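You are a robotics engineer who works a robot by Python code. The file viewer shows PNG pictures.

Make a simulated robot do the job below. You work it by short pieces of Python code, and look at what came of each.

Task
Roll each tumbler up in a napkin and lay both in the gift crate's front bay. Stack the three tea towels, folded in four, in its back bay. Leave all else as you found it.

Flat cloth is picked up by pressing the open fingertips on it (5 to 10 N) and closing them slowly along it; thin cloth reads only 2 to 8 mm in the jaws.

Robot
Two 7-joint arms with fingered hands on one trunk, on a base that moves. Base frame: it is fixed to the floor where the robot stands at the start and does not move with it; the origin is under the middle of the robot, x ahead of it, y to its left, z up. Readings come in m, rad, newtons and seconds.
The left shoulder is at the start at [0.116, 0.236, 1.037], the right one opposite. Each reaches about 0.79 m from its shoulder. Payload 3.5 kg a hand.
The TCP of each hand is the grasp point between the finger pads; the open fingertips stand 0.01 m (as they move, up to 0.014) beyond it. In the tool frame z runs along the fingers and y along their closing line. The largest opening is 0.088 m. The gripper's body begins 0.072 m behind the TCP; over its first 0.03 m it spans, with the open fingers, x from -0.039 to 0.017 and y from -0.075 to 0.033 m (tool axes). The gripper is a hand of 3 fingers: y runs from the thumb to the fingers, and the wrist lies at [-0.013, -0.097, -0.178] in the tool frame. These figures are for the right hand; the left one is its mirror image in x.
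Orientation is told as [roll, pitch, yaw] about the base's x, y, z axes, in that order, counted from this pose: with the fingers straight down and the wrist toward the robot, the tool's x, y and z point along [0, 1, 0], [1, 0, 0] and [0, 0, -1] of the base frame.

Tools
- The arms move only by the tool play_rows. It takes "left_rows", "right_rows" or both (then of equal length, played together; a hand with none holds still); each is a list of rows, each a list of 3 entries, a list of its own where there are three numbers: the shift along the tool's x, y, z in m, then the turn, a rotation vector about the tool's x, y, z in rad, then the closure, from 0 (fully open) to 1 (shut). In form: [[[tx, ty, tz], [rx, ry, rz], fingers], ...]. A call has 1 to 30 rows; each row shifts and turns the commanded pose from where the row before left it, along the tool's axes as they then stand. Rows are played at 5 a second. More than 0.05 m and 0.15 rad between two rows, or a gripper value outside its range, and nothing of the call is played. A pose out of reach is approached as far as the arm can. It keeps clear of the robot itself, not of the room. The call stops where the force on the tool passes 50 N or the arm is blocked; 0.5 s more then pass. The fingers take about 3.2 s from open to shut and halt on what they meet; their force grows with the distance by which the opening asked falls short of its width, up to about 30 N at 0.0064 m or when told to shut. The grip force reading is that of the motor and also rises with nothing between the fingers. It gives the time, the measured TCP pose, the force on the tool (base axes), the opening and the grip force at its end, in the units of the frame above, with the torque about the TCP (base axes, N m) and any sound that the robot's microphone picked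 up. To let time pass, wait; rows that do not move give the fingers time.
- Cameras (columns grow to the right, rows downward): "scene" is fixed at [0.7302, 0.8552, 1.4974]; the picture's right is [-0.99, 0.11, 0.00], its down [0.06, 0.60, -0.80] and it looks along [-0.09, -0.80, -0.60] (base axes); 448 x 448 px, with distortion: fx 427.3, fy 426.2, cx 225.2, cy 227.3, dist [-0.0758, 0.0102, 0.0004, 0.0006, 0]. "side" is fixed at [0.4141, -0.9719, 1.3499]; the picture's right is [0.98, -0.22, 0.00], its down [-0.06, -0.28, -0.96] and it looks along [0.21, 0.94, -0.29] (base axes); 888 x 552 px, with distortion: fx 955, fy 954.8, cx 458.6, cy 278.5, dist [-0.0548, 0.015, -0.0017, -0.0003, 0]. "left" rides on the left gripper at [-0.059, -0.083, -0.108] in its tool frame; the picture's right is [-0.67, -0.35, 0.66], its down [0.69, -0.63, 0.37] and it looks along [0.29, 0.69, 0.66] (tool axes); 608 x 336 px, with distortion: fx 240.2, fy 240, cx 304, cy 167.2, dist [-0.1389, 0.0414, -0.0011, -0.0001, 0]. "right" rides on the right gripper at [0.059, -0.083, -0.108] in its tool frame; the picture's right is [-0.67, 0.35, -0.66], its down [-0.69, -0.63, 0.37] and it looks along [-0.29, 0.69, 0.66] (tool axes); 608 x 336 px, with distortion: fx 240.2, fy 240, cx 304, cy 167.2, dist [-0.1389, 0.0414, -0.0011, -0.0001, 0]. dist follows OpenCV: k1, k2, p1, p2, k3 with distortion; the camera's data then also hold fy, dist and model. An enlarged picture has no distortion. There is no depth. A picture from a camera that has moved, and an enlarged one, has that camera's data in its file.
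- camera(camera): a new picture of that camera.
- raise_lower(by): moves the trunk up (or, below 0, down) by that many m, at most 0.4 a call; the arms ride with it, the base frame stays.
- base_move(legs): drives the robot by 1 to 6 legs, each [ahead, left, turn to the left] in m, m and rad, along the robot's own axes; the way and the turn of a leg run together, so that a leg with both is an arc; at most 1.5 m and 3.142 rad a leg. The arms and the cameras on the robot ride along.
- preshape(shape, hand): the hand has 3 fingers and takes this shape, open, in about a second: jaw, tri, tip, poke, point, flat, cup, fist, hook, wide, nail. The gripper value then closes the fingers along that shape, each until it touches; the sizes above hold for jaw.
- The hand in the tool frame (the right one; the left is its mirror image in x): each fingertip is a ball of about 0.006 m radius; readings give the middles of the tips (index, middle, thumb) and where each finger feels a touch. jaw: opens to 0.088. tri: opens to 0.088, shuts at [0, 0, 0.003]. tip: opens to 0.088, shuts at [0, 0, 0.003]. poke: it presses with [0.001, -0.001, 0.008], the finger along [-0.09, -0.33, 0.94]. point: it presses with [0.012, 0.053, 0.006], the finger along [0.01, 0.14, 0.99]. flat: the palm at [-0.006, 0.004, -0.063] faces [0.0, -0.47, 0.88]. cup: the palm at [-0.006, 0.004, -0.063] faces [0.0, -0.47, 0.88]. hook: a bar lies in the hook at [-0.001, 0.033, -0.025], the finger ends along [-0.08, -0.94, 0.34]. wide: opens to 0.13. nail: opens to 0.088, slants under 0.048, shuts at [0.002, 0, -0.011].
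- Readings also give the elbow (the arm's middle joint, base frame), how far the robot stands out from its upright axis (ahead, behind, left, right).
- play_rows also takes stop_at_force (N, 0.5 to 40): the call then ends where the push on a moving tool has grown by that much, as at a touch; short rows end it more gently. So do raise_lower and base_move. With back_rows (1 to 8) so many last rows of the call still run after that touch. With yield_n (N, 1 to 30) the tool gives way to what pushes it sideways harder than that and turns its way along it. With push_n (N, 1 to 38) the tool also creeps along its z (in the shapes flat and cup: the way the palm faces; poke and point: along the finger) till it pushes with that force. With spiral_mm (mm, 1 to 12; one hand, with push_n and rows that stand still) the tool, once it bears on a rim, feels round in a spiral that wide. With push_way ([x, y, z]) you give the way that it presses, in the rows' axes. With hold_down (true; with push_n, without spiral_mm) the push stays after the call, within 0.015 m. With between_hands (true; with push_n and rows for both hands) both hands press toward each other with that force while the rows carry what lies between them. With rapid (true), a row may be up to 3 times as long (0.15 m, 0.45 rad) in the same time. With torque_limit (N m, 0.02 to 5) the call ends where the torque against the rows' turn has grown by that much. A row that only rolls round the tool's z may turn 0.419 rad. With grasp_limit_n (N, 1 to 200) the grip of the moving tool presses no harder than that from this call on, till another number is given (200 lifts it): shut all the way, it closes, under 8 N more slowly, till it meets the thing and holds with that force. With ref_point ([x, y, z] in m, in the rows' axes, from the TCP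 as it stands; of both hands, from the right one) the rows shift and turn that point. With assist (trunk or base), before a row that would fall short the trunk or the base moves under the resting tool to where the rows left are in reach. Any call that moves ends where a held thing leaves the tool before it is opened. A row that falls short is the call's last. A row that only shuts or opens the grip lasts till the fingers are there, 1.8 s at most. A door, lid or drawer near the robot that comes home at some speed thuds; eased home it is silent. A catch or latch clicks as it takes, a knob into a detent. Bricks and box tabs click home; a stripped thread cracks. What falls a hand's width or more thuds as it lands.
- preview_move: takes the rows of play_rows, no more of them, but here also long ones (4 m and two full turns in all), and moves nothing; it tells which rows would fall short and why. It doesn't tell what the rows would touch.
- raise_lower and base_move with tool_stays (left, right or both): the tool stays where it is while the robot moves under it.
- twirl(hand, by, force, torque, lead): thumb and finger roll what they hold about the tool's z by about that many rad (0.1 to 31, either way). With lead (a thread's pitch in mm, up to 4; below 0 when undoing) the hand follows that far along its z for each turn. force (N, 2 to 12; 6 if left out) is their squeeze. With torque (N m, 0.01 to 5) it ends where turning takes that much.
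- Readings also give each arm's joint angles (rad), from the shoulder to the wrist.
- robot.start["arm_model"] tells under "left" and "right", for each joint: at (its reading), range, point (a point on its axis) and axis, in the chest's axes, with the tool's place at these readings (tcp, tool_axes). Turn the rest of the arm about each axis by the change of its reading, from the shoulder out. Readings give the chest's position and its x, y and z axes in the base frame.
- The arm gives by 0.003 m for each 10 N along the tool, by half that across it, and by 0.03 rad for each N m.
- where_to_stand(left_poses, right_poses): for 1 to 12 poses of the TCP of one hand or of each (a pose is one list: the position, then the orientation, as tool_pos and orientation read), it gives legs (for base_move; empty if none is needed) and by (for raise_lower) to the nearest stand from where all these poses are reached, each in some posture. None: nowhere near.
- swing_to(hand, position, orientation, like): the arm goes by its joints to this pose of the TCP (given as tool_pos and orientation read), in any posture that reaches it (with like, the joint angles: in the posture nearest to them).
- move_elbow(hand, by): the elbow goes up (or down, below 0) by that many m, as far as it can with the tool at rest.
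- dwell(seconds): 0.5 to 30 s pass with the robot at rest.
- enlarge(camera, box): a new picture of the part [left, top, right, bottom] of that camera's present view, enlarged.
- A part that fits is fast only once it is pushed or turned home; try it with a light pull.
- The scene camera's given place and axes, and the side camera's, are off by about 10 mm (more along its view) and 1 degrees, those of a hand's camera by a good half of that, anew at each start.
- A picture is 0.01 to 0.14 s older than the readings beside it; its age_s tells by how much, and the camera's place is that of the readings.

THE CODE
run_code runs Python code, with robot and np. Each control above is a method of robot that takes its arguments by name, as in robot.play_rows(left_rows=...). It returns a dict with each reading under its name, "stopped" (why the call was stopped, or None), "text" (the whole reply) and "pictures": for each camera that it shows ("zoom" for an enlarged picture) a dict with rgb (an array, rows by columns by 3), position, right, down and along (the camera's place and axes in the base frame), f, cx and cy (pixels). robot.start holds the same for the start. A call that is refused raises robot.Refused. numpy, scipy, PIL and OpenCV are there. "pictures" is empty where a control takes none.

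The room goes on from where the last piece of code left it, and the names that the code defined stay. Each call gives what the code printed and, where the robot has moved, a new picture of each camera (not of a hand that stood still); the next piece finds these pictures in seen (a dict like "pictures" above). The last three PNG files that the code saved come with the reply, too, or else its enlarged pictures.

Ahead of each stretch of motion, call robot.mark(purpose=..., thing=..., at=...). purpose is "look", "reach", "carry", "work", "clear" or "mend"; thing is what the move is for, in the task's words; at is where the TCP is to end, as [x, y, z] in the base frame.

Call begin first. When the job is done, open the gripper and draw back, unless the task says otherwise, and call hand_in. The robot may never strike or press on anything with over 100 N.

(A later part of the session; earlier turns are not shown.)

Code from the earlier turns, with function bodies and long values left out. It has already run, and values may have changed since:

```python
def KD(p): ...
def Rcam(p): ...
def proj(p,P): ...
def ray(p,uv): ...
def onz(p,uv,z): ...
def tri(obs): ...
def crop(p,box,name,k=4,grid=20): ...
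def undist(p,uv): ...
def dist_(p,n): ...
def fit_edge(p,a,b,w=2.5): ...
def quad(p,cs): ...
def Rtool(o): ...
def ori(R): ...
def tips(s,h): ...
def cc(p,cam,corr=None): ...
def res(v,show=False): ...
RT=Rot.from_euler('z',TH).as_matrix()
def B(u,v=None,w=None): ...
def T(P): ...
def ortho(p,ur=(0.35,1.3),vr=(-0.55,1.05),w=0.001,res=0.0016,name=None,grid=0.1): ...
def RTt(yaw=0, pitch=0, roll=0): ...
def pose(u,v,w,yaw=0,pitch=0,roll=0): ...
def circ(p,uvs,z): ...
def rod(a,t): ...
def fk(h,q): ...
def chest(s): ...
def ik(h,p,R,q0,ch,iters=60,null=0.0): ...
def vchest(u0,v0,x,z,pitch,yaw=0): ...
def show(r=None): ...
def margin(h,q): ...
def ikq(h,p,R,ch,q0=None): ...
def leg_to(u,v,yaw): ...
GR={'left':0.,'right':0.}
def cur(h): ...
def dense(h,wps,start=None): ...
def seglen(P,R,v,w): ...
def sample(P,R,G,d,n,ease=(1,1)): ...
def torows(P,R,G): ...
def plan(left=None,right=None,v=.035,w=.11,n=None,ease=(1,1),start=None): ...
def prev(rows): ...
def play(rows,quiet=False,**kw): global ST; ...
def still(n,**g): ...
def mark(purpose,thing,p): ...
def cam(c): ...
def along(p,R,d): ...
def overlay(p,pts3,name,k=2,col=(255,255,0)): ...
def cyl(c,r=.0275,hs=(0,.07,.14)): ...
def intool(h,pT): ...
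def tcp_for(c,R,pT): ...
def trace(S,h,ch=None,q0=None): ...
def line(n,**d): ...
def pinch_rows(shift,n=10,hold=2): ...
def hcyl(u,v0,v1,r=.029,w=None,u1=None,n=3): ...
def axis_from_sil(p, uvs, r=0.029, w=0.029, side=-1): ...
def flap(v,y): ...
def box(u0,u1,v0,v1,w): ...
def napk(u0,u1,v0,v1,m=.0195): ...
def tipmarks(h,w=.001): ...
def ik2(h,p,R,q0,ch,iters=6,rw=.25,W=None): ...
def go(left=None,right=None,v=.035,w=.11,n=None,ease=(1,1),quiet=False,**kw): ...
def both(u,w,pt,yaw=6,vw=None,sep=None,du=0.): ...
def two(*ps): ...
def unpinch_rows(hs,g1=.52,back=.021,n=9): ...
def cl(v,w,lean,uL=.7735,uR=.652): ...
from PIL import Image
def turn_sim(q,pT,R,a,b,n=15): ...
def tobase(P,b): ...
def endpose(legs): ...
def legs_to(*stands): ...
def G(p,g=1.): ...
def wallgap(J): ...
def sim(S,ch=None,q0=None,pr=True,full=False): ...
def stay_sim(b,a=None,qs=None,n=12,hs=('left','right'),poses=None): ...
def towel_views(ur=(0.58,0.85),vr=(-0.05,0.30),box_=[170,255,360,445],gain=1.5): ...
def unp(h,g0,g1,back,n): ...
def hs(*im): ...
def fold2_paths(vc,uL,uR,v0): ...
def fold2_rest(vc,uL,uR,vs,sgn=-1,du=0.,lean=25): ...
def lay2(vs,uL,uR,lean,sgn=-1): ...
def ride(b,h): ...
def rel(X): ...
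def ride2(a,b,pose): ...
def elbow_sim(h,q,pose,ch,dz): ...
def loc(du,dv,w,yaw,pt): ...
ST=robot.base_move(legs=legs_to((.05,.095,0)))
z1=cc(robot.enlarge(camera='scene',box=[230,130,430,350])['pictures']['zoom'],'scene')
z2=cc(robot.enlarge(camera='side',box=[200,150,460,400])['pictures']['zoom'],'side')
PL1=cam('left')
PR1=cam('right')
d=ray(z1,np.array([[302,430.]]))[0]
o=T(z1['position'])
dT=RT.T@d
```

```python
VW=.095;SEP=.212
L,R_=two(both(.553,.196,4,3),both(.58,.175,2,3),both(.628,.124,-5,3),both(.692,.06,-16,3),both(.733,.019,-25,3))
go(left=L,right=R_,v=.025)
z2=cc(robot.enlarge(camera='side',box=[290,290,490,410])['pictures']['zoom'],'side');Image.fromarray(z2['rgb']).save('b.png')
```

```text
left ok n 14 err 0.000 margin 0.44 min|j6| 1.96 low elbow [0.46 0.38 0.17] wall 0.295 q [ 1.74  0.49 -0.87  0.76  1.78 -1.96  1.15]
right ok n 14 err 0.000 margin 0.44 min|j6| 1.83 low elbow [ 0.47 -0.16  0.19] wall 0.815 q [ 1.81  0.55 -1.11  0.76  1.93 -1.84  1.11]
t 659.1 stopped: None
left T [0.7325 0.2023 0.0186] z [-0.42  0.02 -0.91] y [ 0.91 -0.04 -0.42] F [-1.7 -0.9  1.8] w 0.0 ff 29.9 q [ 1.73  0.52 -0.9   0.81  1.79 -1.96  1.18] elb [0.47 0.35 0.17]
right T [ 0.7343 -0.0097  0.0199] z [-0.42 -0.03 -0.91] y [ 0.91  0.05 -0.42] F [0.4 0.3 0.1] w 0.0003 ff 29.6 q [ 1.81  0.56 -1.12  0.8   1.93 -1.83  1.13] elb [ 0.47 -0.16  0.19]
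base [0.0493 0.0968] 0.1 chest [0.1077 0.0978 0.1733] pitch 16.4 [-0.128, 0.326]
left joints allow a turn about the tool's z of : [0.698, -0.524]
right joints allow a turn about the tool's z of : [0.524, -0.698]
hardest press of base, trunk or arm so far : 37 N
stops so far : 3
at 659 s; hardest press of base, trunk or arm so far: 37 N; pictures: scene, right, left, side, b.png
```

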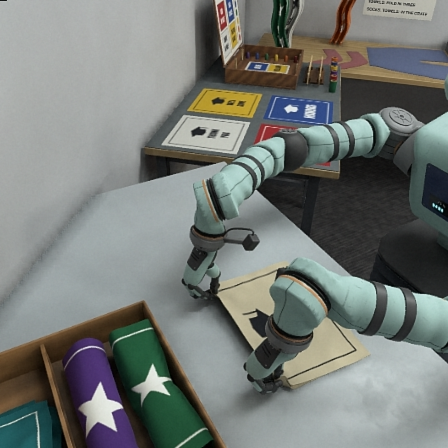

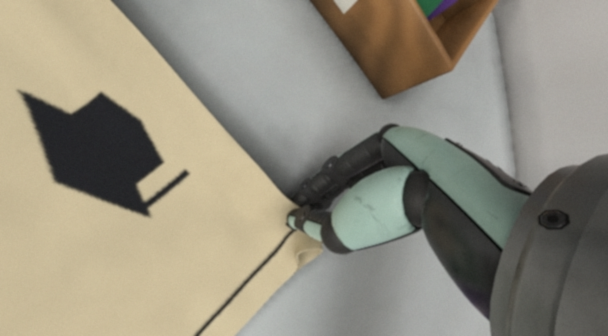

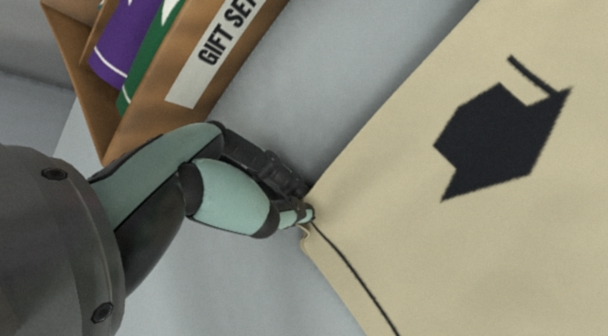

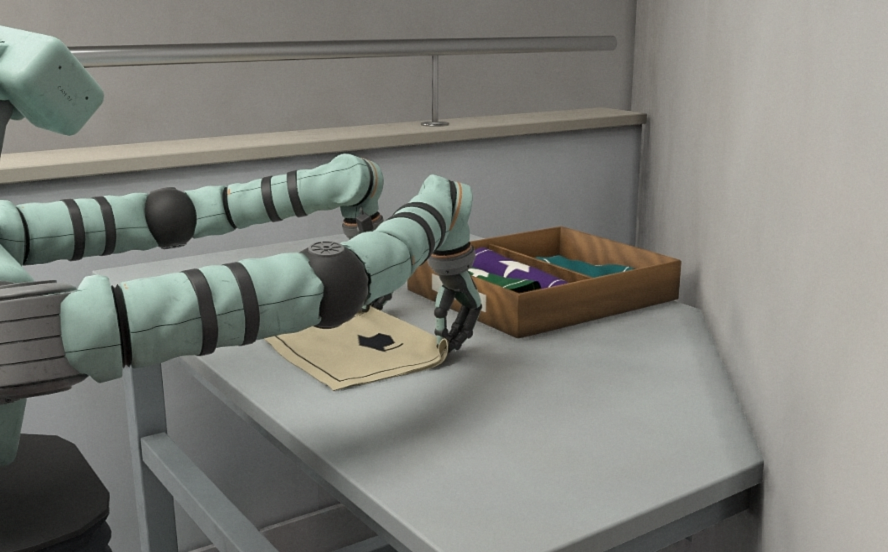

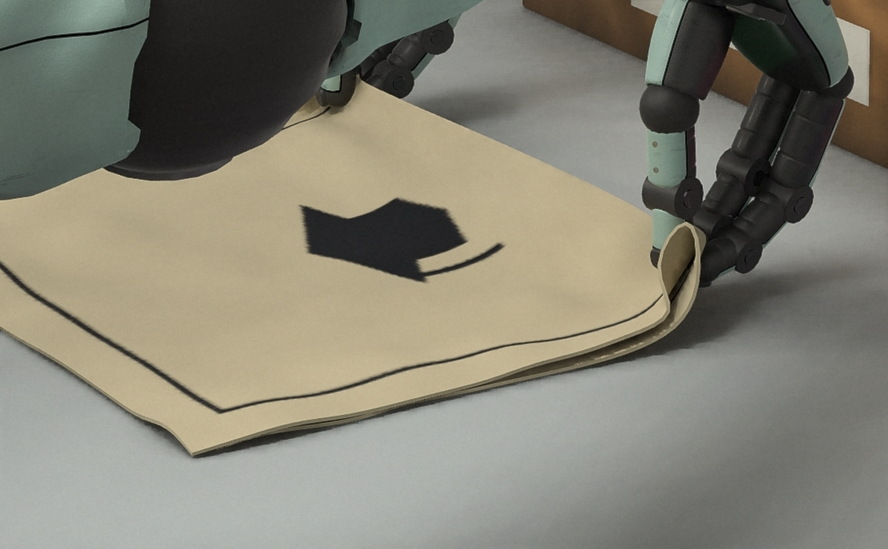

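```python
mark('clear','beige tea towel',[.745,.2,.07])
r=line(5,left=[.009,0,.001],right=[.009,0,.0005])
for h in r:
    for i,g in enumerate(np.linspace(1,.68,6)[1:]): r[h][i][2]=float(g)
    r[h]+=[[[0,0,0],[0,0,0],.68]]*2
play(r,quiet=True); print(ST['stopped'])
Lw=[([.755,.202,.05],RTt(-5,-22),.66),([.745,.185,.085],RTt(-30,-10),.6)]
Rw=[([.755,-.01,.05],RTt(5,-22),.66),([.70,.0,.085],RTt(30,-10),.6)]
Lw2=[([.725,.13,.08],RTt(-70,-2),.5),([.705,.096,.055],RTt(-90,1),.48)]
Rw2=[([.62,.04,.08],RTt(70,-2),.5),([.582,.094,.055],RTt(90,.3),.48)]
rows,S=plan(left=Lw+Lw2,right=Rw+Rw2,v=.03); q=sim(S)
zc=cc(robot.enlarge(camera='scene',box=[190,230,400,420])['pictures']['zoom'],'scene')
a=ortho(zc,(.50,.80),(-.10,.28),0.004,res=.0005,grid=.025); Image.fromarray(np.clip(a*1.4,0,255).astype('u1')).save('c.png')
```

```text
None
left ok n 17 err 0.000 margin 0.55 min|j6| 1.73 low elbow [0.47 0.32 0.15] wall 0.391 q [ 1.69  0.38 -0.55  0.76  2.07 -1.87 -0.34]
right ok n 17 err 0.000 margin 0.55 min|j6| 1.61 low elbow [ 0.45 -0.23  0.13] wall 0.797 q [ 1.53  0.71 -0.78  1.59  2.16 -1.64  0.05]
at 661 s; hardest press of base, trunk or arm so far: 37 N; pictures: scene, right, left, side, c.png
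```

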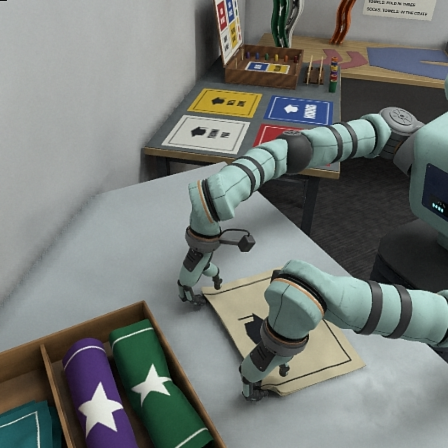

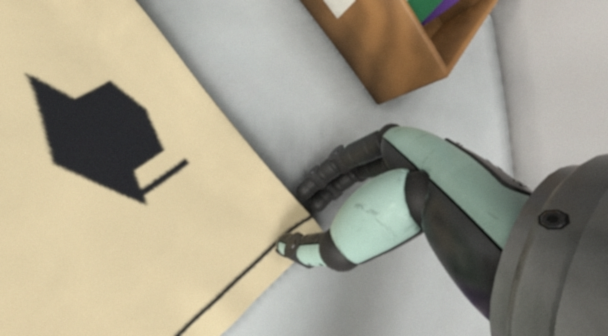

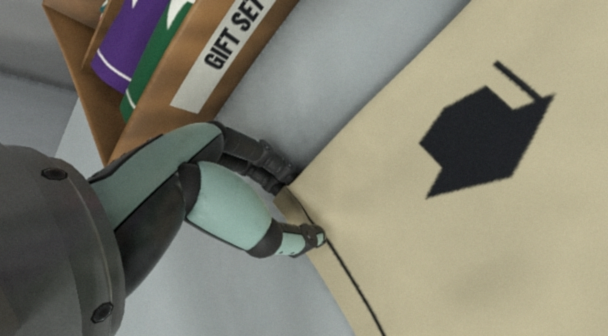

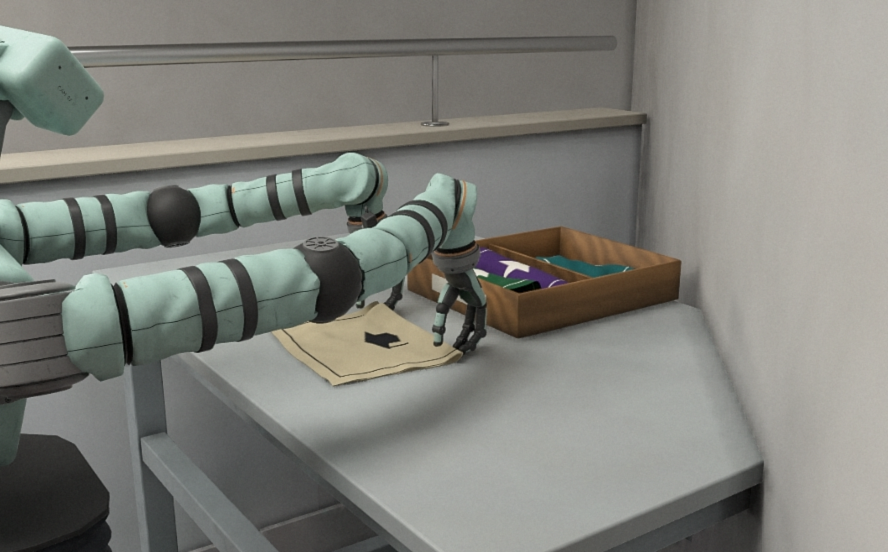

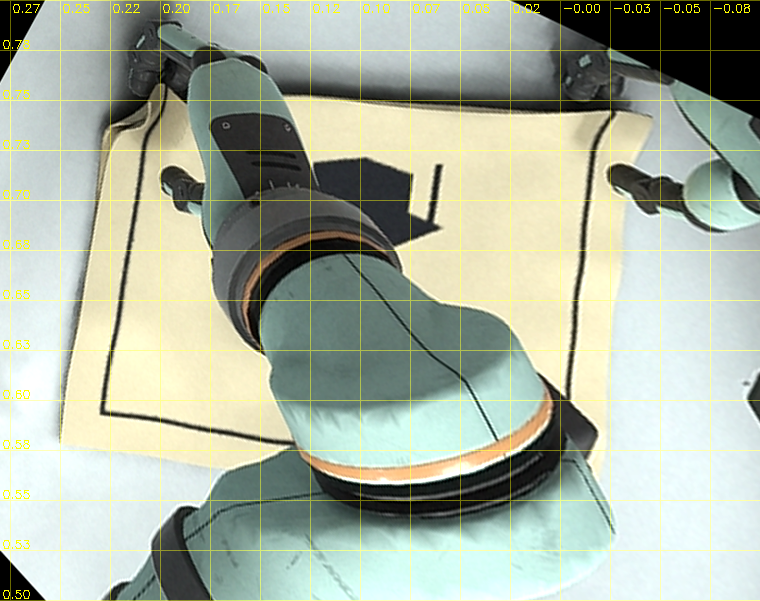

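```python
mark('reach','beige tea towel',[.716,.098,.0135])
Lw=[([.758,.202,.03],RTt(-4,-24),.66),([.764,.20,.06],RTt(-8,-20),.66),([.755,.18,.09],RTt(-35,-10),.6),([.735,.125,.08],RTt(-76,-2),.5),([.718,.098,.055],RTt(-96,1),.48)]
Rw=[([.757,-.01,.03],RTt(4,-24),.66),([.757,-.01,.06],RTt(8,-20),.66),([.70,.0,.09],RTt(32,-10),.6),([.63,.055,.08],RTt(68,-2),.5),([.600,.112,.055],RTt(84,1),.48)]
go(left=Lw,right=Rw,v=.03)
zc=cc(robot.enlarge(camera='scene',box=[190,230,400,420])['pictures']['zoom'],'scene')
a=ortho(zc,(.50,.80),(-.10,.28),0.004,res=.0005,grid=.025); Image.fromarray(np.clip(a*1.4,0,255).astype('u1')).save('c.png')
pl=cam('left');pr=cam('right')
a=ortho(pl,(.50,.80),(-.10,.28),0.004,res=.0006,grid=.025); b=ortho(pr,(.50,.80),(-.10,.28),0.004,res=.0006,grid=.025)
Image.fromarray(np.hstack([a,b])).save('b.png')
```

```text
left ok n 18 err 0.000 margin 0.27 min|j6| 1.74 low elbow [0.47 0.34 0.18] wall 0.410 q [ 1.86  0.27 -0.52  0.31  2.09 -1.93 -0.64]
right ok n 18 err 0.000 margin 0.45 min|j6| 1.58 low elbow [ 0.46 -0.22  0.13] wall 0.782 q [ 1.55  0.66 -0.79  1.53  2.06 -1.58  0.11]
t 666.0 stopped: None
left T [0.7188 0.0977 0.0545] z [-0.   -0.02 -1.  ] y [-0.11 -0.99  0.02] F [-1.1  0.2  0.6] w 0.0455 ff 0.1 q [ 1.88  0.25 -0.52  0.26  2.08 -1.92 -0.67] elb [0.46 0.27 0.2 ]
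right T [0.5993 0.1116 0.0553] z [-0.    0.02 -1.  ] y [0.1  0.99 0.02] F [0.1 0.5 0.2] w 0.0444 ff 0.2 q [ 1.54  0.66 -0.78  1.54  2.05 -1.58  0.13] elb [ 0.45 -0.22  0.13]
base [0.0493 0.0968] 0.1 chest [0.1068 0.0972 0.1744] pitch 16.3 [-0.128, 0.326]
left joints allow a turn about the tool's z of : [0.0, 0.0]
right joints allow a turn about the tool's z of : [1.745, -1.047]
hardest press of base, trunk or arm so far : 37 N
stops so far : 3
at 666 s; hardest press of base, trunk or arm so far: 37 N; pictures: scene, right, left, side, c.png, b.png
```

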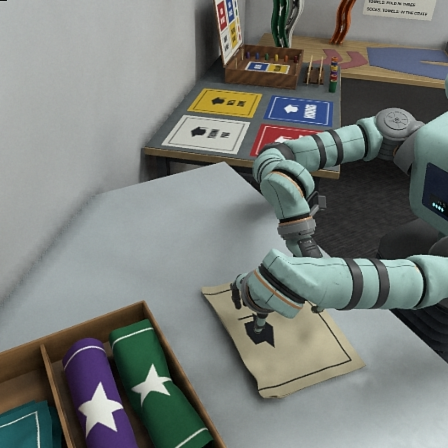

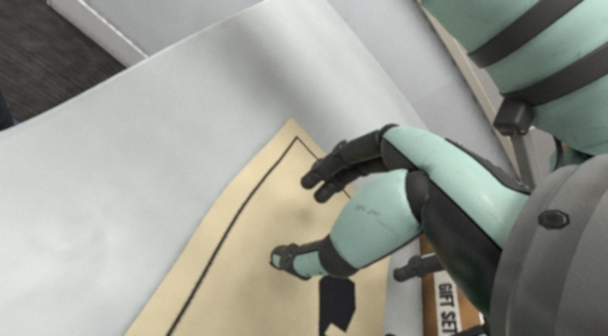

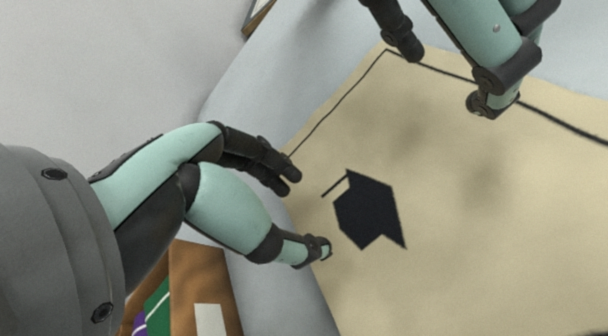

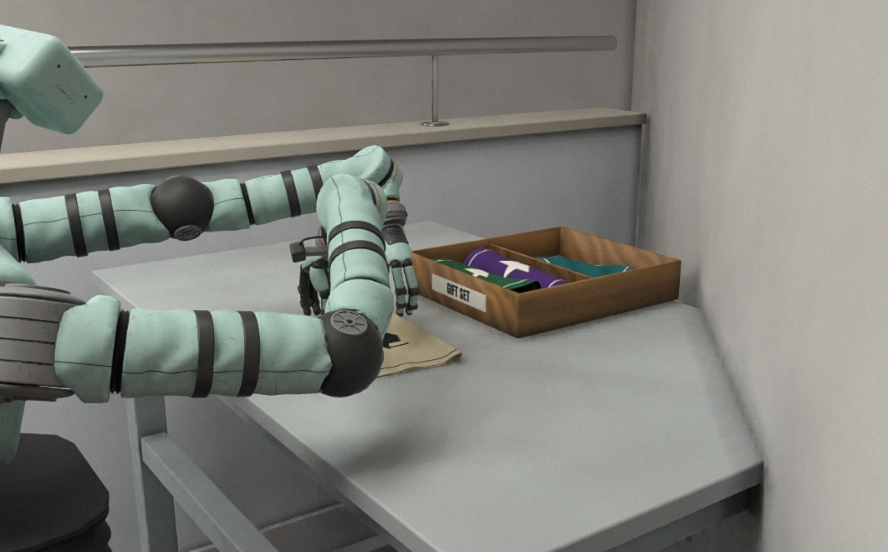

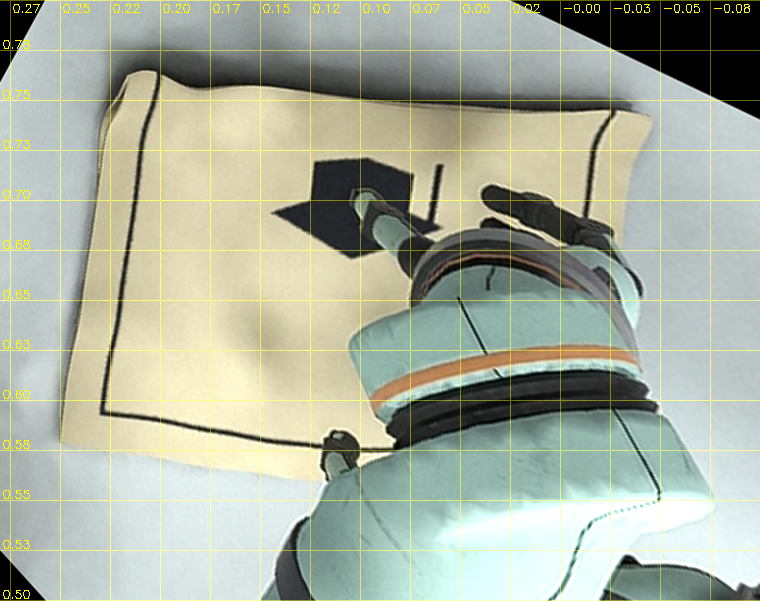

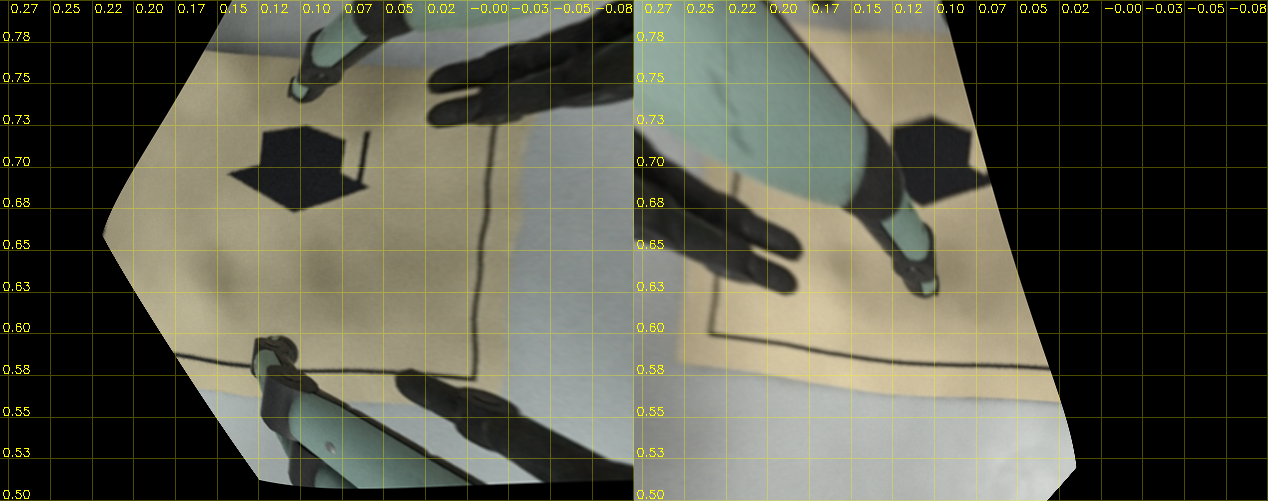

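```python
for yl in (-96,-93,-90):
    L0=[([.718,.099,.0145],RTt(yl,1),.48)];R0_=[([.598,.112,.0145],RTt(84,1),.48)]
    rows,S=plan(left=L0,right=R0_,v=.02); q=sim(S)
    L1=[([.712,.105,.06],RTt(yl+1,1)),([.702,.15,.135],RTt(-90,0)),([.70,.205,.157],RTt(-90,0))]
    R1=[([.592,.115,.06],RTt(85,1)),([.581,.152,.135],RTt(89,0)),([.579,.205,.157],RTt(90,0))]
    rows,S=plan(left=L1,right=R1,start={'left':(B(L0[0][0]),L0[0][1]),'right':(B(R0_[0][0]),R0_[0][1])}); q=sim(S,q0=q)
L2=lay2(.205,.70,.579,20)[0]; R2=lay2(.205,.70,.579,9)[1]
rows,S=plan(left=L2,right=R2,start={'left':(B(L1[-1][0]),L1[-1][1]),'right':(B(R1[-1][0]),R1[-1][1])}); q=sim(S,q0=q)
for a,b in zip(L2,R2): print(np.round(a[0],3),(RT.T@a[1])[:,2].round(2),np.round(b[0],3),(RT.T@b[1])[:,2].round(2))
```

```text
left ok n 4 err 0.001 margin 0.16 min|j6| 1.86 low elbow [0.47 0.28 0.17] wall 0.432 q [ 1.77  0.27 -0.53  0.37  2.05 -1.86 -0.69]
right ok n 4 err 0.000 margin 0.80 min|j6| 1.54 low elbow [ 0.45 -0.22  0.11] wall 0.781 q [ 1.46  0.64 -0.79  1.55  1.98 -1.54  0.07]
left ok n 8 err 0.000 margin 0.33 min|j6| 1.86 low elbow [0.47 0.28 0.17] wall 0.396 q [ 1.79  0.61 -0.49  0.76  2.37 -2.23 -0.17]
right ok n 8 err 0.000 margin 0.63 min|j6| 1.54 low elbow [ 0.45 -0.22  0.11] wall 0.699 q [ 1.89  0.43 -0.82  1.22  2.22 -1.72  0.17]
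left ok n 4 err 0.001 margin 0.22 min|j6| 1.83 low elbow [0.47 0.3  0.16] wall 0.432 q [ 1.71  0.31 -0.54  0.52  2.03 -1.83 -0.58]
right ok n 4 err 0.000 margin 0.80 min|j6| 1.54 low elbow [ 0.45 -0.22  0.11] wall 0.781 q [ 1.46  0.64 -0.79  1.55  1.98 -1.54  0.07]
left ok n 8 err 0.000 margin 0.48 min|j6| 1.83 low elbow [0.47 0.3  0.16] wall 0.396 q [ 1.8   0.61 -0.5   0.76  2.37 -2.23 -0.18]
right ok n 8 err 0.000 margin 0.63 min|j6| 1.54 low elbow [ 0.45 -0.22  0.11] wall 0.699 q [ 1.89  0.43 -0.82  1.22  2.22 -1.72  0.17]
left ok n 4 err 0.001 margin 0.22 min|j6| 1.79 low elbow [0.47 0.31 0.15] wall 0.432 q [ 1.67  0.33 -0.55  0.61  2.01 -1.79 -0.51]
right ok n 4 err 0.000 margin 0.80 min|j6| 1.54 low elbow [ 0.45 -0.22  0.11] wall 0.781 q [ 1.46  0.64 -0.79  1.55  1.98 -1.54  0.07]
left ok n 8 err 0.000 margin 0.49 min|j6| 1.79 low elbow [0.47 0.31 0.15] wall 0.395 q [ 1.8   0.61 -0.5   0.76  2.37 -2.22 -0.18]
right ok n 8 err 0.000 margin 0.63 min|j6| 1.54 low elbow [ 0.45 -0.22  0.11] wall 0.699 q [ 1.89  0.43 -0.82  1.22  2.22 -1.72  0.17]
left ok n 8 err 0.000 margin 0.47 min|j6| 1.97 low elbow [0.47 0.33 0.17] wall 0.390 q [ 1.82  0.22 -0.71  0.5   1.92 -1.97 -0.31]
right BAD n 8 err 0.000 margin 0.64 min|j6| 1.50 low elbow [ 0.43 -0.25  0.08] wall 0.695 q [ 1.34  0.7  -0.69  1.64  2.07 -1.5  -0.09]
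[0.7   0.204 0.14 ] [ 0.  0. -1.] [0.579 0.206 0.14 ] [ 0.  0. -1.]
[0.7   0.199 0.118] [-0.    0.04 -1.  ] [0.579 0.201 0.118] [ 0.    0.02 -1.  ]
[0.7   0.174 0.092] [-0.    0.11 -0.99] [0.579 0.176 0.092] [ 0.    0.05 -1.  ]
[0.7   0.129 0.05 ] [-0.    0.24 -0.97] [0.579 0.131 0.05 ] [ 0.    0.11 -0.99]
[0.7   0.092 0.02 ] [-0.    0.34 -0.94] [0.579 0.094 0.02 ] [ 0.    0.16 -0.99]
at 666 s; hardest press of base, trunk or arm so far: 37 N; pictures: none, as the robot has not moved
```

```python
ST=robot.move_elbow(hand='right',by=.06); print(T(ST['right_elbow']).round(2))
go(left=[([.718,.099,.0145],RTt(-93,1),.48)],right=[([.598,.112,.0145],RTt(84,1.2),.48)],v=.02,quiet=True)
mark('work','beige tea towel',[.718,.099,.011])
play(still(6,left=.48,right=.48),push_n=10,quiet=True)
print([ (h,T(tips(ST,h)).round(4),np.round(ST[h+'_contact_force'],1)) for h in('left','right')])
play(pinch_rows({'left':0,'right':0},n=12))
z2=cc(robot.enlarge(camera='scene',box=[190,240,380,410])['pictures']['zoom'],'scene');Image.fromarray(np.clip(z2['rgb']*1.4,0,255).astype('u1')).save('b.png')
```

```text
[ 0.45 -0.23  0.19]
left BAD n 4 err 0.917 margin 0.02 min|j6| 1.81 low elbow [0.46 0.26 0.21] wall 0.433 q [ 2.95 -0.29  0.29  0.05  2.84 -2.8  -2.98]
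Traceback (most recent call last):
  File "code230", line 2, in <module>
    go(left=[([.718,.099,.0145],RTt(-93,1),.48)],right=[([.598,.112,.0145],RTt(84,1.2),.48)],v=.02,quiet=True)
    ~~^^^^^^^^^^^^^^^^^^^^^^^^^^^^^^^^^^^^^^^^^^^^^^^^^^^^^^^^^^^^^^^^^^^^^^^^^^^^^^^^^^^^^^^^^^^^^^^^^^^^^^^^
  File "code68", line 18, in go
    if not sim.ok: raise RuntimeError('path rejected')
                   ^^^^^^^^^^^^^^^^^^^^^^^^^^^^^^^^^^^
RuntimeError: path rejected
at 667 s; hardest press of base, trunk or arm so far: 37 N; pictures: scene, side
```

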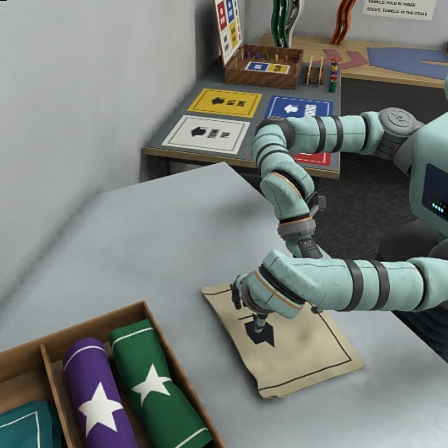

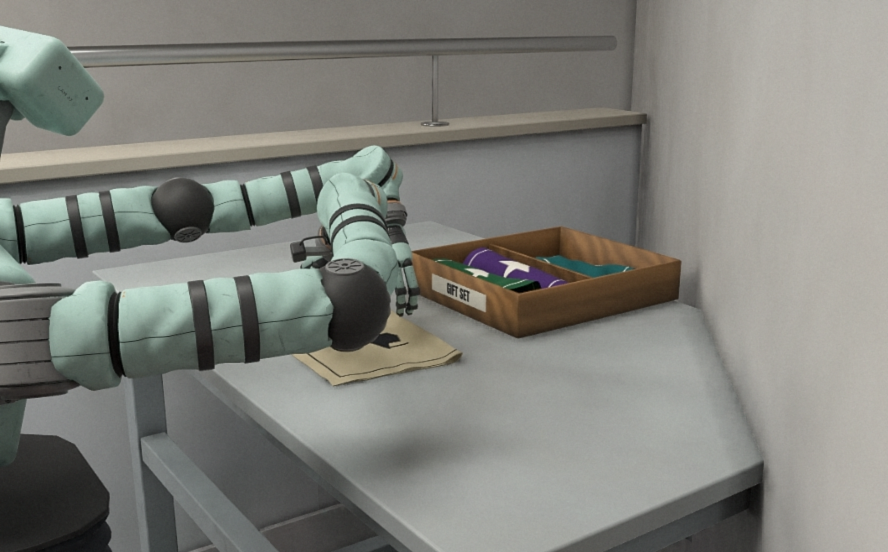

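```python
rows,S=plan(left=[([.717,.099,.0145],RTt(-92,1),.48)],right=[([.598,.112,.0145],RTt(84,1.2),.48)],v=.02)
t=robot.preview_move(left_rows=rows['left'],right_rows=rows['right'])['text']; print(t[:200])
if t.startswith('every row is in reach'):
    play(rows)
    mark('work','beige tea towel',[.717,.099,.011])
    play(still(6,left=.48,right=.48),push_n=10,quiet=True)
    print([ (h,T(tips(ST,h)).round(4),np.round(ST[h+'_contact_force'],1)) for h in('left','right')])
    play(pinch_rows({'left':0,'right':0},n=12))
    z2=cc(robot.enlarge(camera='scene',box=[190,240,380,410])['pictures']['zoom'],'scene');Image.fromarray(np.clip(z2['rgb']*1.4,0,255).astype('u1')).save('b.png')
```

```text
every row is in reach
left fingertips at the last pose, as now bent (base frame): [[0.626, 0.34, 0.88], [0.639, 0.345, 0.879], [0.61, 0.396, 0.879]]
right fingertips at the last pose, as now bent (bas
t 669.0 stopped: None
left T [0.7155 0.0987 0.015 ] z [-0.   -0.02 -1.  ] y [-0.03 -1.    0.02] F [-1.8 -0.4  2.1] w 0.0455 ff 0.1 q [ 1.67  0.32 -0.54  0.63  2.02 -1.82 -0.5 ] elb [0.46 0.31 0.14]
right T [0.5983 0.1123 0.0145] z [ 0.01  0.02 -1.  ] y [0.11 0.99 0.02] F [ 0.1 -0.4  0.8] w 0.0447 ff 0.1 q [ 1.66  0.78 -1.13  1.58  2.08 -1.22 -0.03] elb [ 0.45 -0.24  0.17]
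base [0.0493 0.0968] 0.1 chest [0.1075 0.0974 0.1732] pitch 16.4 [-0.128, 0.326]
left joints allow a turn about the tool's z of : [0.0, -1.222]
right joints allow a turn about the tool's z of : [2.094, -1.222]
hardest press of base, trunk or arm so far : 37 N
stops so far : 3
[('left', array([[0.7082, 0.0702, 0.0088],
       [0.7229, 0.07  , 0.0089],
       [0.7154, 0.129 , 0.0088]]), array([-0.5,  0.3, 11. ])), ('right', array([[0.5956, 0.1418, 0.0079],
       [0.6085, 0.1402, 0.0089],
       [0.5949, 0.0828, 0.0084]]), array([ 1.7,  1.4, 11. ]))]
t 676.2 stopped: None
left T [0.7144 0.0983 0.0103] z [-0.   -0.02 -1.  ] y [-0.03 -1.    0.02] F [-1.1  1.1  6.4] w 0.0055 ff 30.0 q [ 1.66  0.32 -0.54  0.62  2.01 -1.81 -0.52] elb [0.46 0.31 0.14]
right T [0.5977 0.1124 0.0106] z [ 0.01  0.03 -1.  ] y [0.11 0.99 0.03] F [1.8 1.3 6.7] w 0.0075 ff 30.0 q [ 1.65  0.78 -1.12  1.58  2.07 -1.21 -0.04] elb [ 0.45 -0.24  0.16]
base [0.0492 0.0967] -0.0 chest [0.1058 0.0974 0.1734] pitch 16.3 [-0.128, 0.326]
left_mean force : [-1.93, -0.27, 7.09]
right_mean force : [0.6, 0.99, 6.68]
left joints allow a turn about the tool's z of : [0.0, -1.222]
right joints allow a turn about the tool's z of : [2.094, -1.222]
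hardest press of base, trunk or arm so far : 37 N
stops so far : 3
at 676 s; hardest press of base, trunk or arm so far: 37 N; pictures: scene, right, left, side, b.png
```

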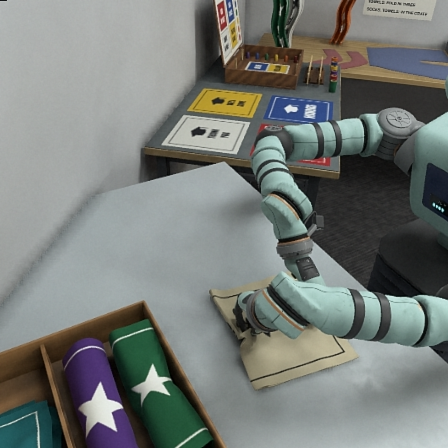

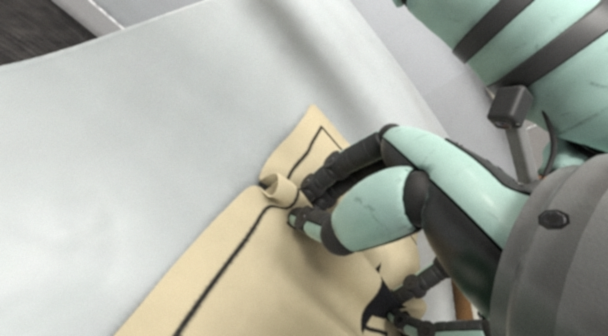

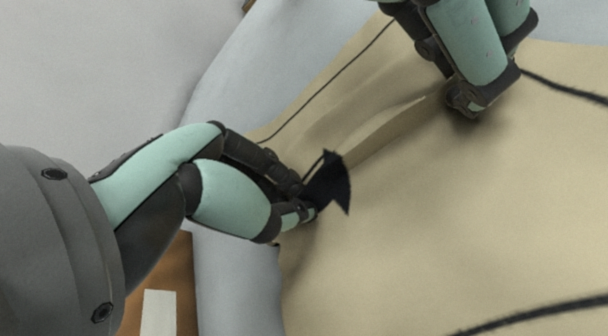

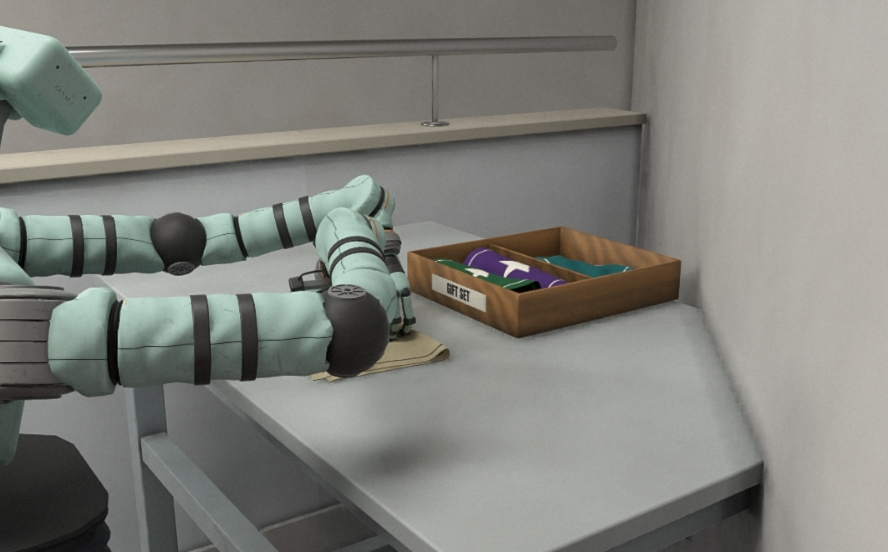

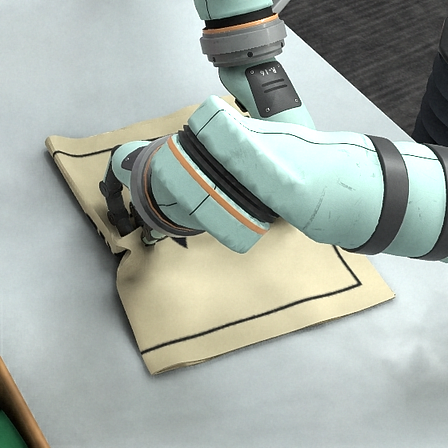

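```python
z4=cc(robot.enlarge(camera='right',box=[210,130,350,250])['pictures']['zoom'],'right');Image.fromarray(z4['rgb']).save('a.png')
z2=cc(robot.enlarge(camera='side',box=[290,310,470,400])['pictures']['zoom'],'side');Image.fromarray(z2['rgb']).save('b.png')
```

```text
at 676 s; hardest press of base, trunk or arm so far: 37 N; pictures: a.png, b.png
```

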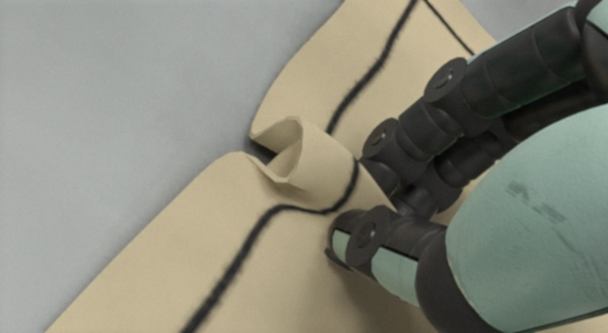

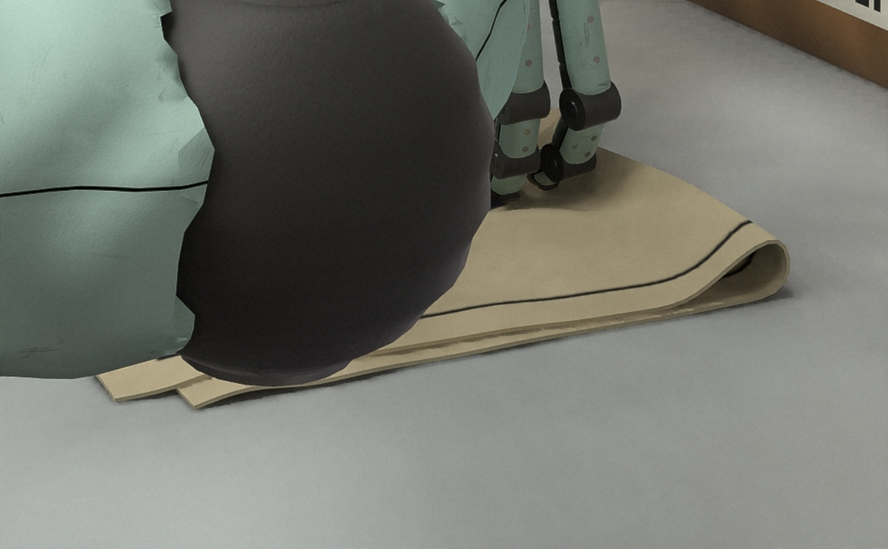

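```python
mark('work','beige tea towel',[.70,.205,.157])
L1=[([.711,.102,.06],RTt(-91,1)),([.702,.14,.135],RTt(-90,0)),([.698,.204,.157],RTt(-90,0))]
R1=[([.594,.114,.06],RTt(85,1)),([.585,.144,.135],RTt(89,0)),([.581,.206,.157],RTt(90,0))]
go(left=L1,right=R1,v=.025)
z1=cc(robot.enlarge(camera='scene',box=[220,240,400,400])['pictures']['zoom'],'scene')
z2=cc(robot.enlarge(camera='side',box=[260,200,460,360])['pictures']['zoom'],'side')
Image.fromarray(np.clip(z1['rgb']*1.4,0,255).astype('u1')).save('a.png');Image.fromarray(z2['rgb']).save('b.png')
```

```text
left ok n 10 err 0.000 margin 0.50 min|j6| 1.82 low elbow [0.47 0.31 0.14] wall 0.396 q [ 1.79  0.61 -0.49  0.77  2.37 -2.24 -0.16]
right ok n 10 err 0.000 margin 0.47 min|j6| 1.22 low elbow [ 0.45 -0.24  0.16] wall 0.698 q [ 2.03  0.52 -1.1   1.21  2.39 -1.49  0.02]
t 679.6 stopped: None
left T [0.6993 0.2042 0.1529] z [ 0.  0. -1.] y [-0.01 -1.   -0.  ] F [-0.5  1.5  0.8] w 0.0003 ff 30.0 q [ 1.78  0.6  -0.48  0.8   2.35 -2.23 -0.15] elb [0.46 0.38 0.2 ]
right T [0.5809 0.2066 0.1525] z [-0. -0. -1.] y [ 0.  1. -0.] F [ 1.2 -0.1  1.3] w 0.0029 ff 29.9 q [ 2.01  0.52 -1.08  1.25  2.35 -1.49  0.05] elb [ 0.46 -0.13  0.25]
base [0.0493 0.0968] 0.1 chest [0.1077 0.0982 0.1732] pitch 16.4 [-0.128, 0.326]
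left joints allow a turn about the tool's z of : [0.175, -1.222]
right joints allow a turn about the tool's z of : [2.094, -0.698]
hardest press of base, trunk or arm so far : 37 N
stops so far : 3
at 680 s; hardest press of base, trunk or arm so far: 37 N; pictures: scene, right, left, side, a.png, b.png
```

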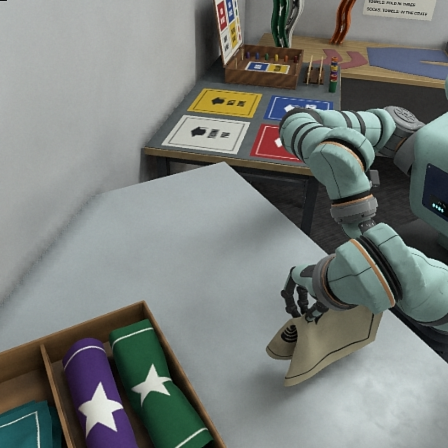

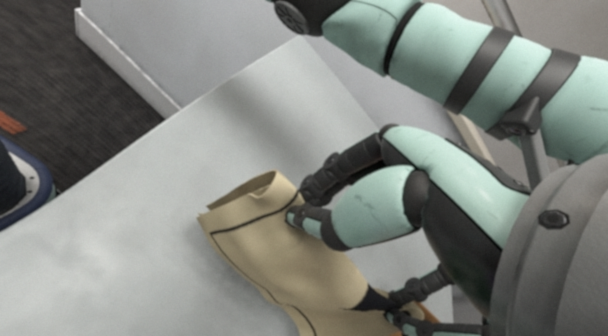

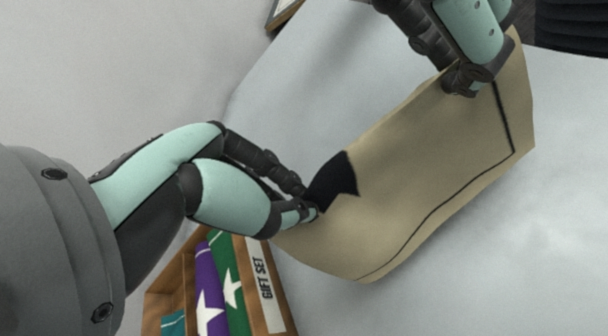

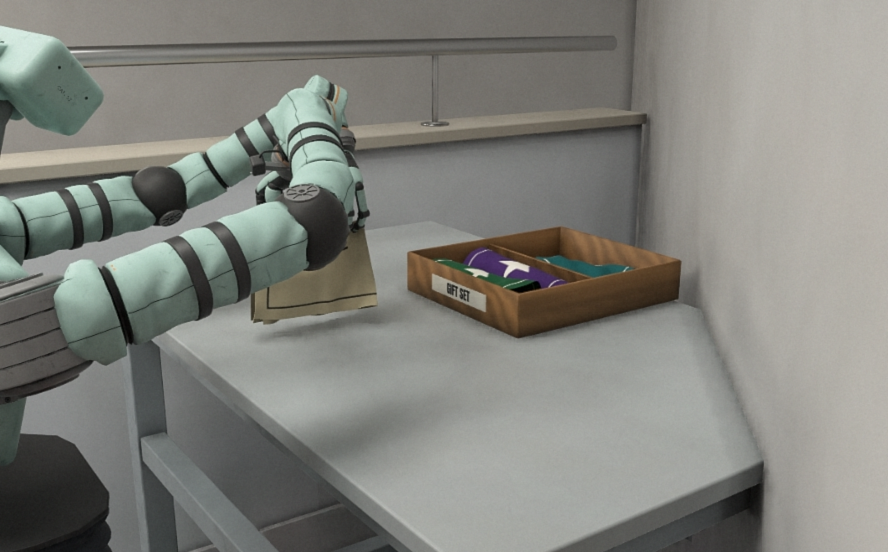

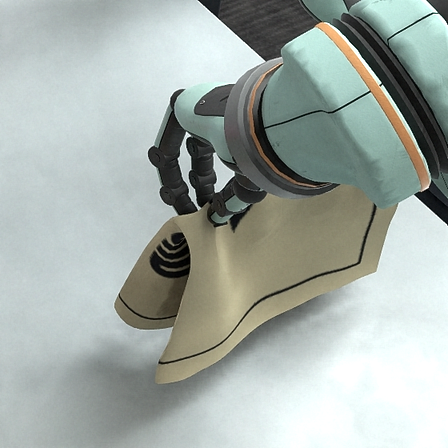

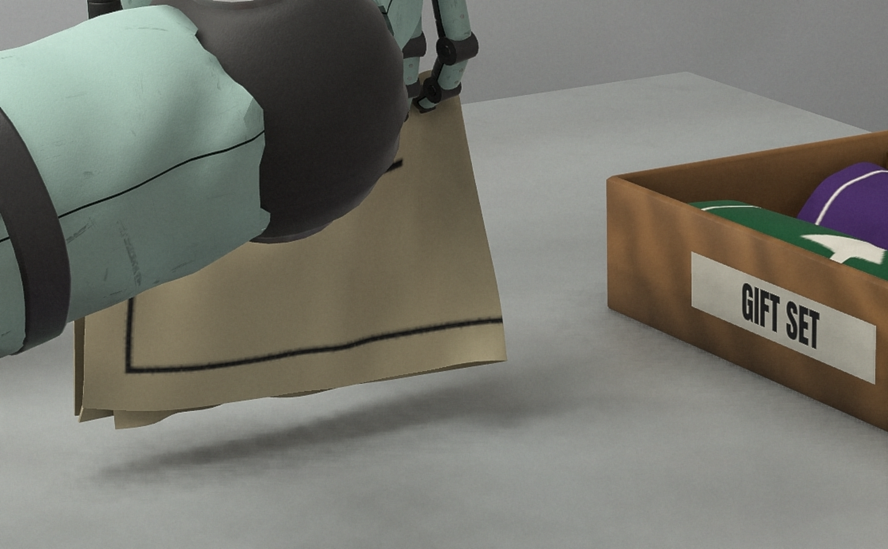

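```python
PL1=cam('left');PR1=cam('right')
for nm,obs in [('+v far',[(z1,(157,382)),(PL1,(360,283))]),('-v far',[(z1,(115,307)),(z2,(507,360))]),('+v near',[(z1,(377,272)),(PL1,(535,147))]),('-v near',[(PR1,(204,230)),(z2,(79,421))]),('-v line',[(z1,(118,297)),(z2,(502,320))])]:
    X,e=tri([(a,np.array(b,float)) for a,b in obs]); print(nm,T(X).round(3),np.round(e,1))
```

```text
+v far [0.74  0.231 0.043] [0.2 0.2]
-v far [0.73  0.167 0.033] [3.2 4.6]
+v near [0.549 0.23  0.029] [1.1 1. ]
-v near [0.556 0.216 0.024] [ 9.5 22.3]
-v line [0.731 0.172 0.05 ] [1.9 2.8]
at 681 s; hardest press of base, trunk or arm so far: 37 N; pictures: none, as the robot has not moved
```

```python
def l2(lean): 
    k=lean/25; uL,uR=.698,.581
    return two(cl(.203,.137,0,uL,uR),cl(.192,.118,3*k,uL,uR),cl(.166,.093,8*k,uL,uR),cl(.123,.05,17*k,uL,uR),cl(.088,.02,25*k,uL,uR))
L2=l2(18)[0];R2=l2(9)[1]
print([(RT.T@a[1])[:,2].round(2) for a in (L2[-1],R2[-1])])
go(left=L2,right=R2,v=.022)
z1=cc(robot.enlarge(camera='scene',box=[200,250,380,410])['pictures']['zoom'],'scene')
z2=cc(robot.enlarge(camera='side',box=[260,250,460,390])['pictures']['zoom'],'side')
Image.fromarray(np.clip(z1['rgb']*1.4,0,255).astype('u1')).save('a.png');Image.fromarray(z2['rgb']).save('b.png')
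```

```text
[array([-0.  ,  0.31, -0.95]), array([ 0.  ,  0.16, -0.99])]
left ok n 11 err 0.000 margin 0.51 min|j6| 1.98 low elbow [0.47 0.31 0.16] wall 0.389 q [ 1.8   0.23 -0.66  0.56  1.9  -1.98 -0.28]
right ok n 11 err 0.000 margin 0.50 min|j6| 1.22 low elbow [ 0.43 -0.27  0.14] wall 0.695 q [ 1.51  0.86 -0.97  1.65  2.2  -1.22 -0.24]
t 684.3 stopped: None
left T [0.6986 0.0852 0.021 ] z [ 0.    0.31 -0.95] y [ 0.   -0.95 -0.31] F [-3.   3.1  5. ] w 0.0 ff 29.8 q [ 1.8   0.22 -0.66  0.55  1.89 -1.96 -0.29] elb [0.46 0.26 0.17]
right T [0.5812 0.0882 0.0208] z [-0.    0.15 -0.99] y [0.   0.99 0.15] F [ 0.2 -0.4  0.9] w 0.0026 ff 30.4 q [ 1.51  0.86 -0.99  1.66  2.18 -1.21 -0.23] elb [ 0.43 -0.27  0.14]
base [0.0492 0.0967] -0.0 chest [0.1062 0.097  0.175 ] pitch 16.2 [-0.128, 0.326]
left joints allow a turn about the tool's z of : [0.0, -1.047]
right joints allow a turn about the tool's z of : [2.094, -1.047]
hardest press of base, trunk or arm so far : 37 N
stops so far : 3
at 684 s; hardest press of base, trunk or arm so far: 37 N; pictures: scene, right, left, side, a.png, b.png
```

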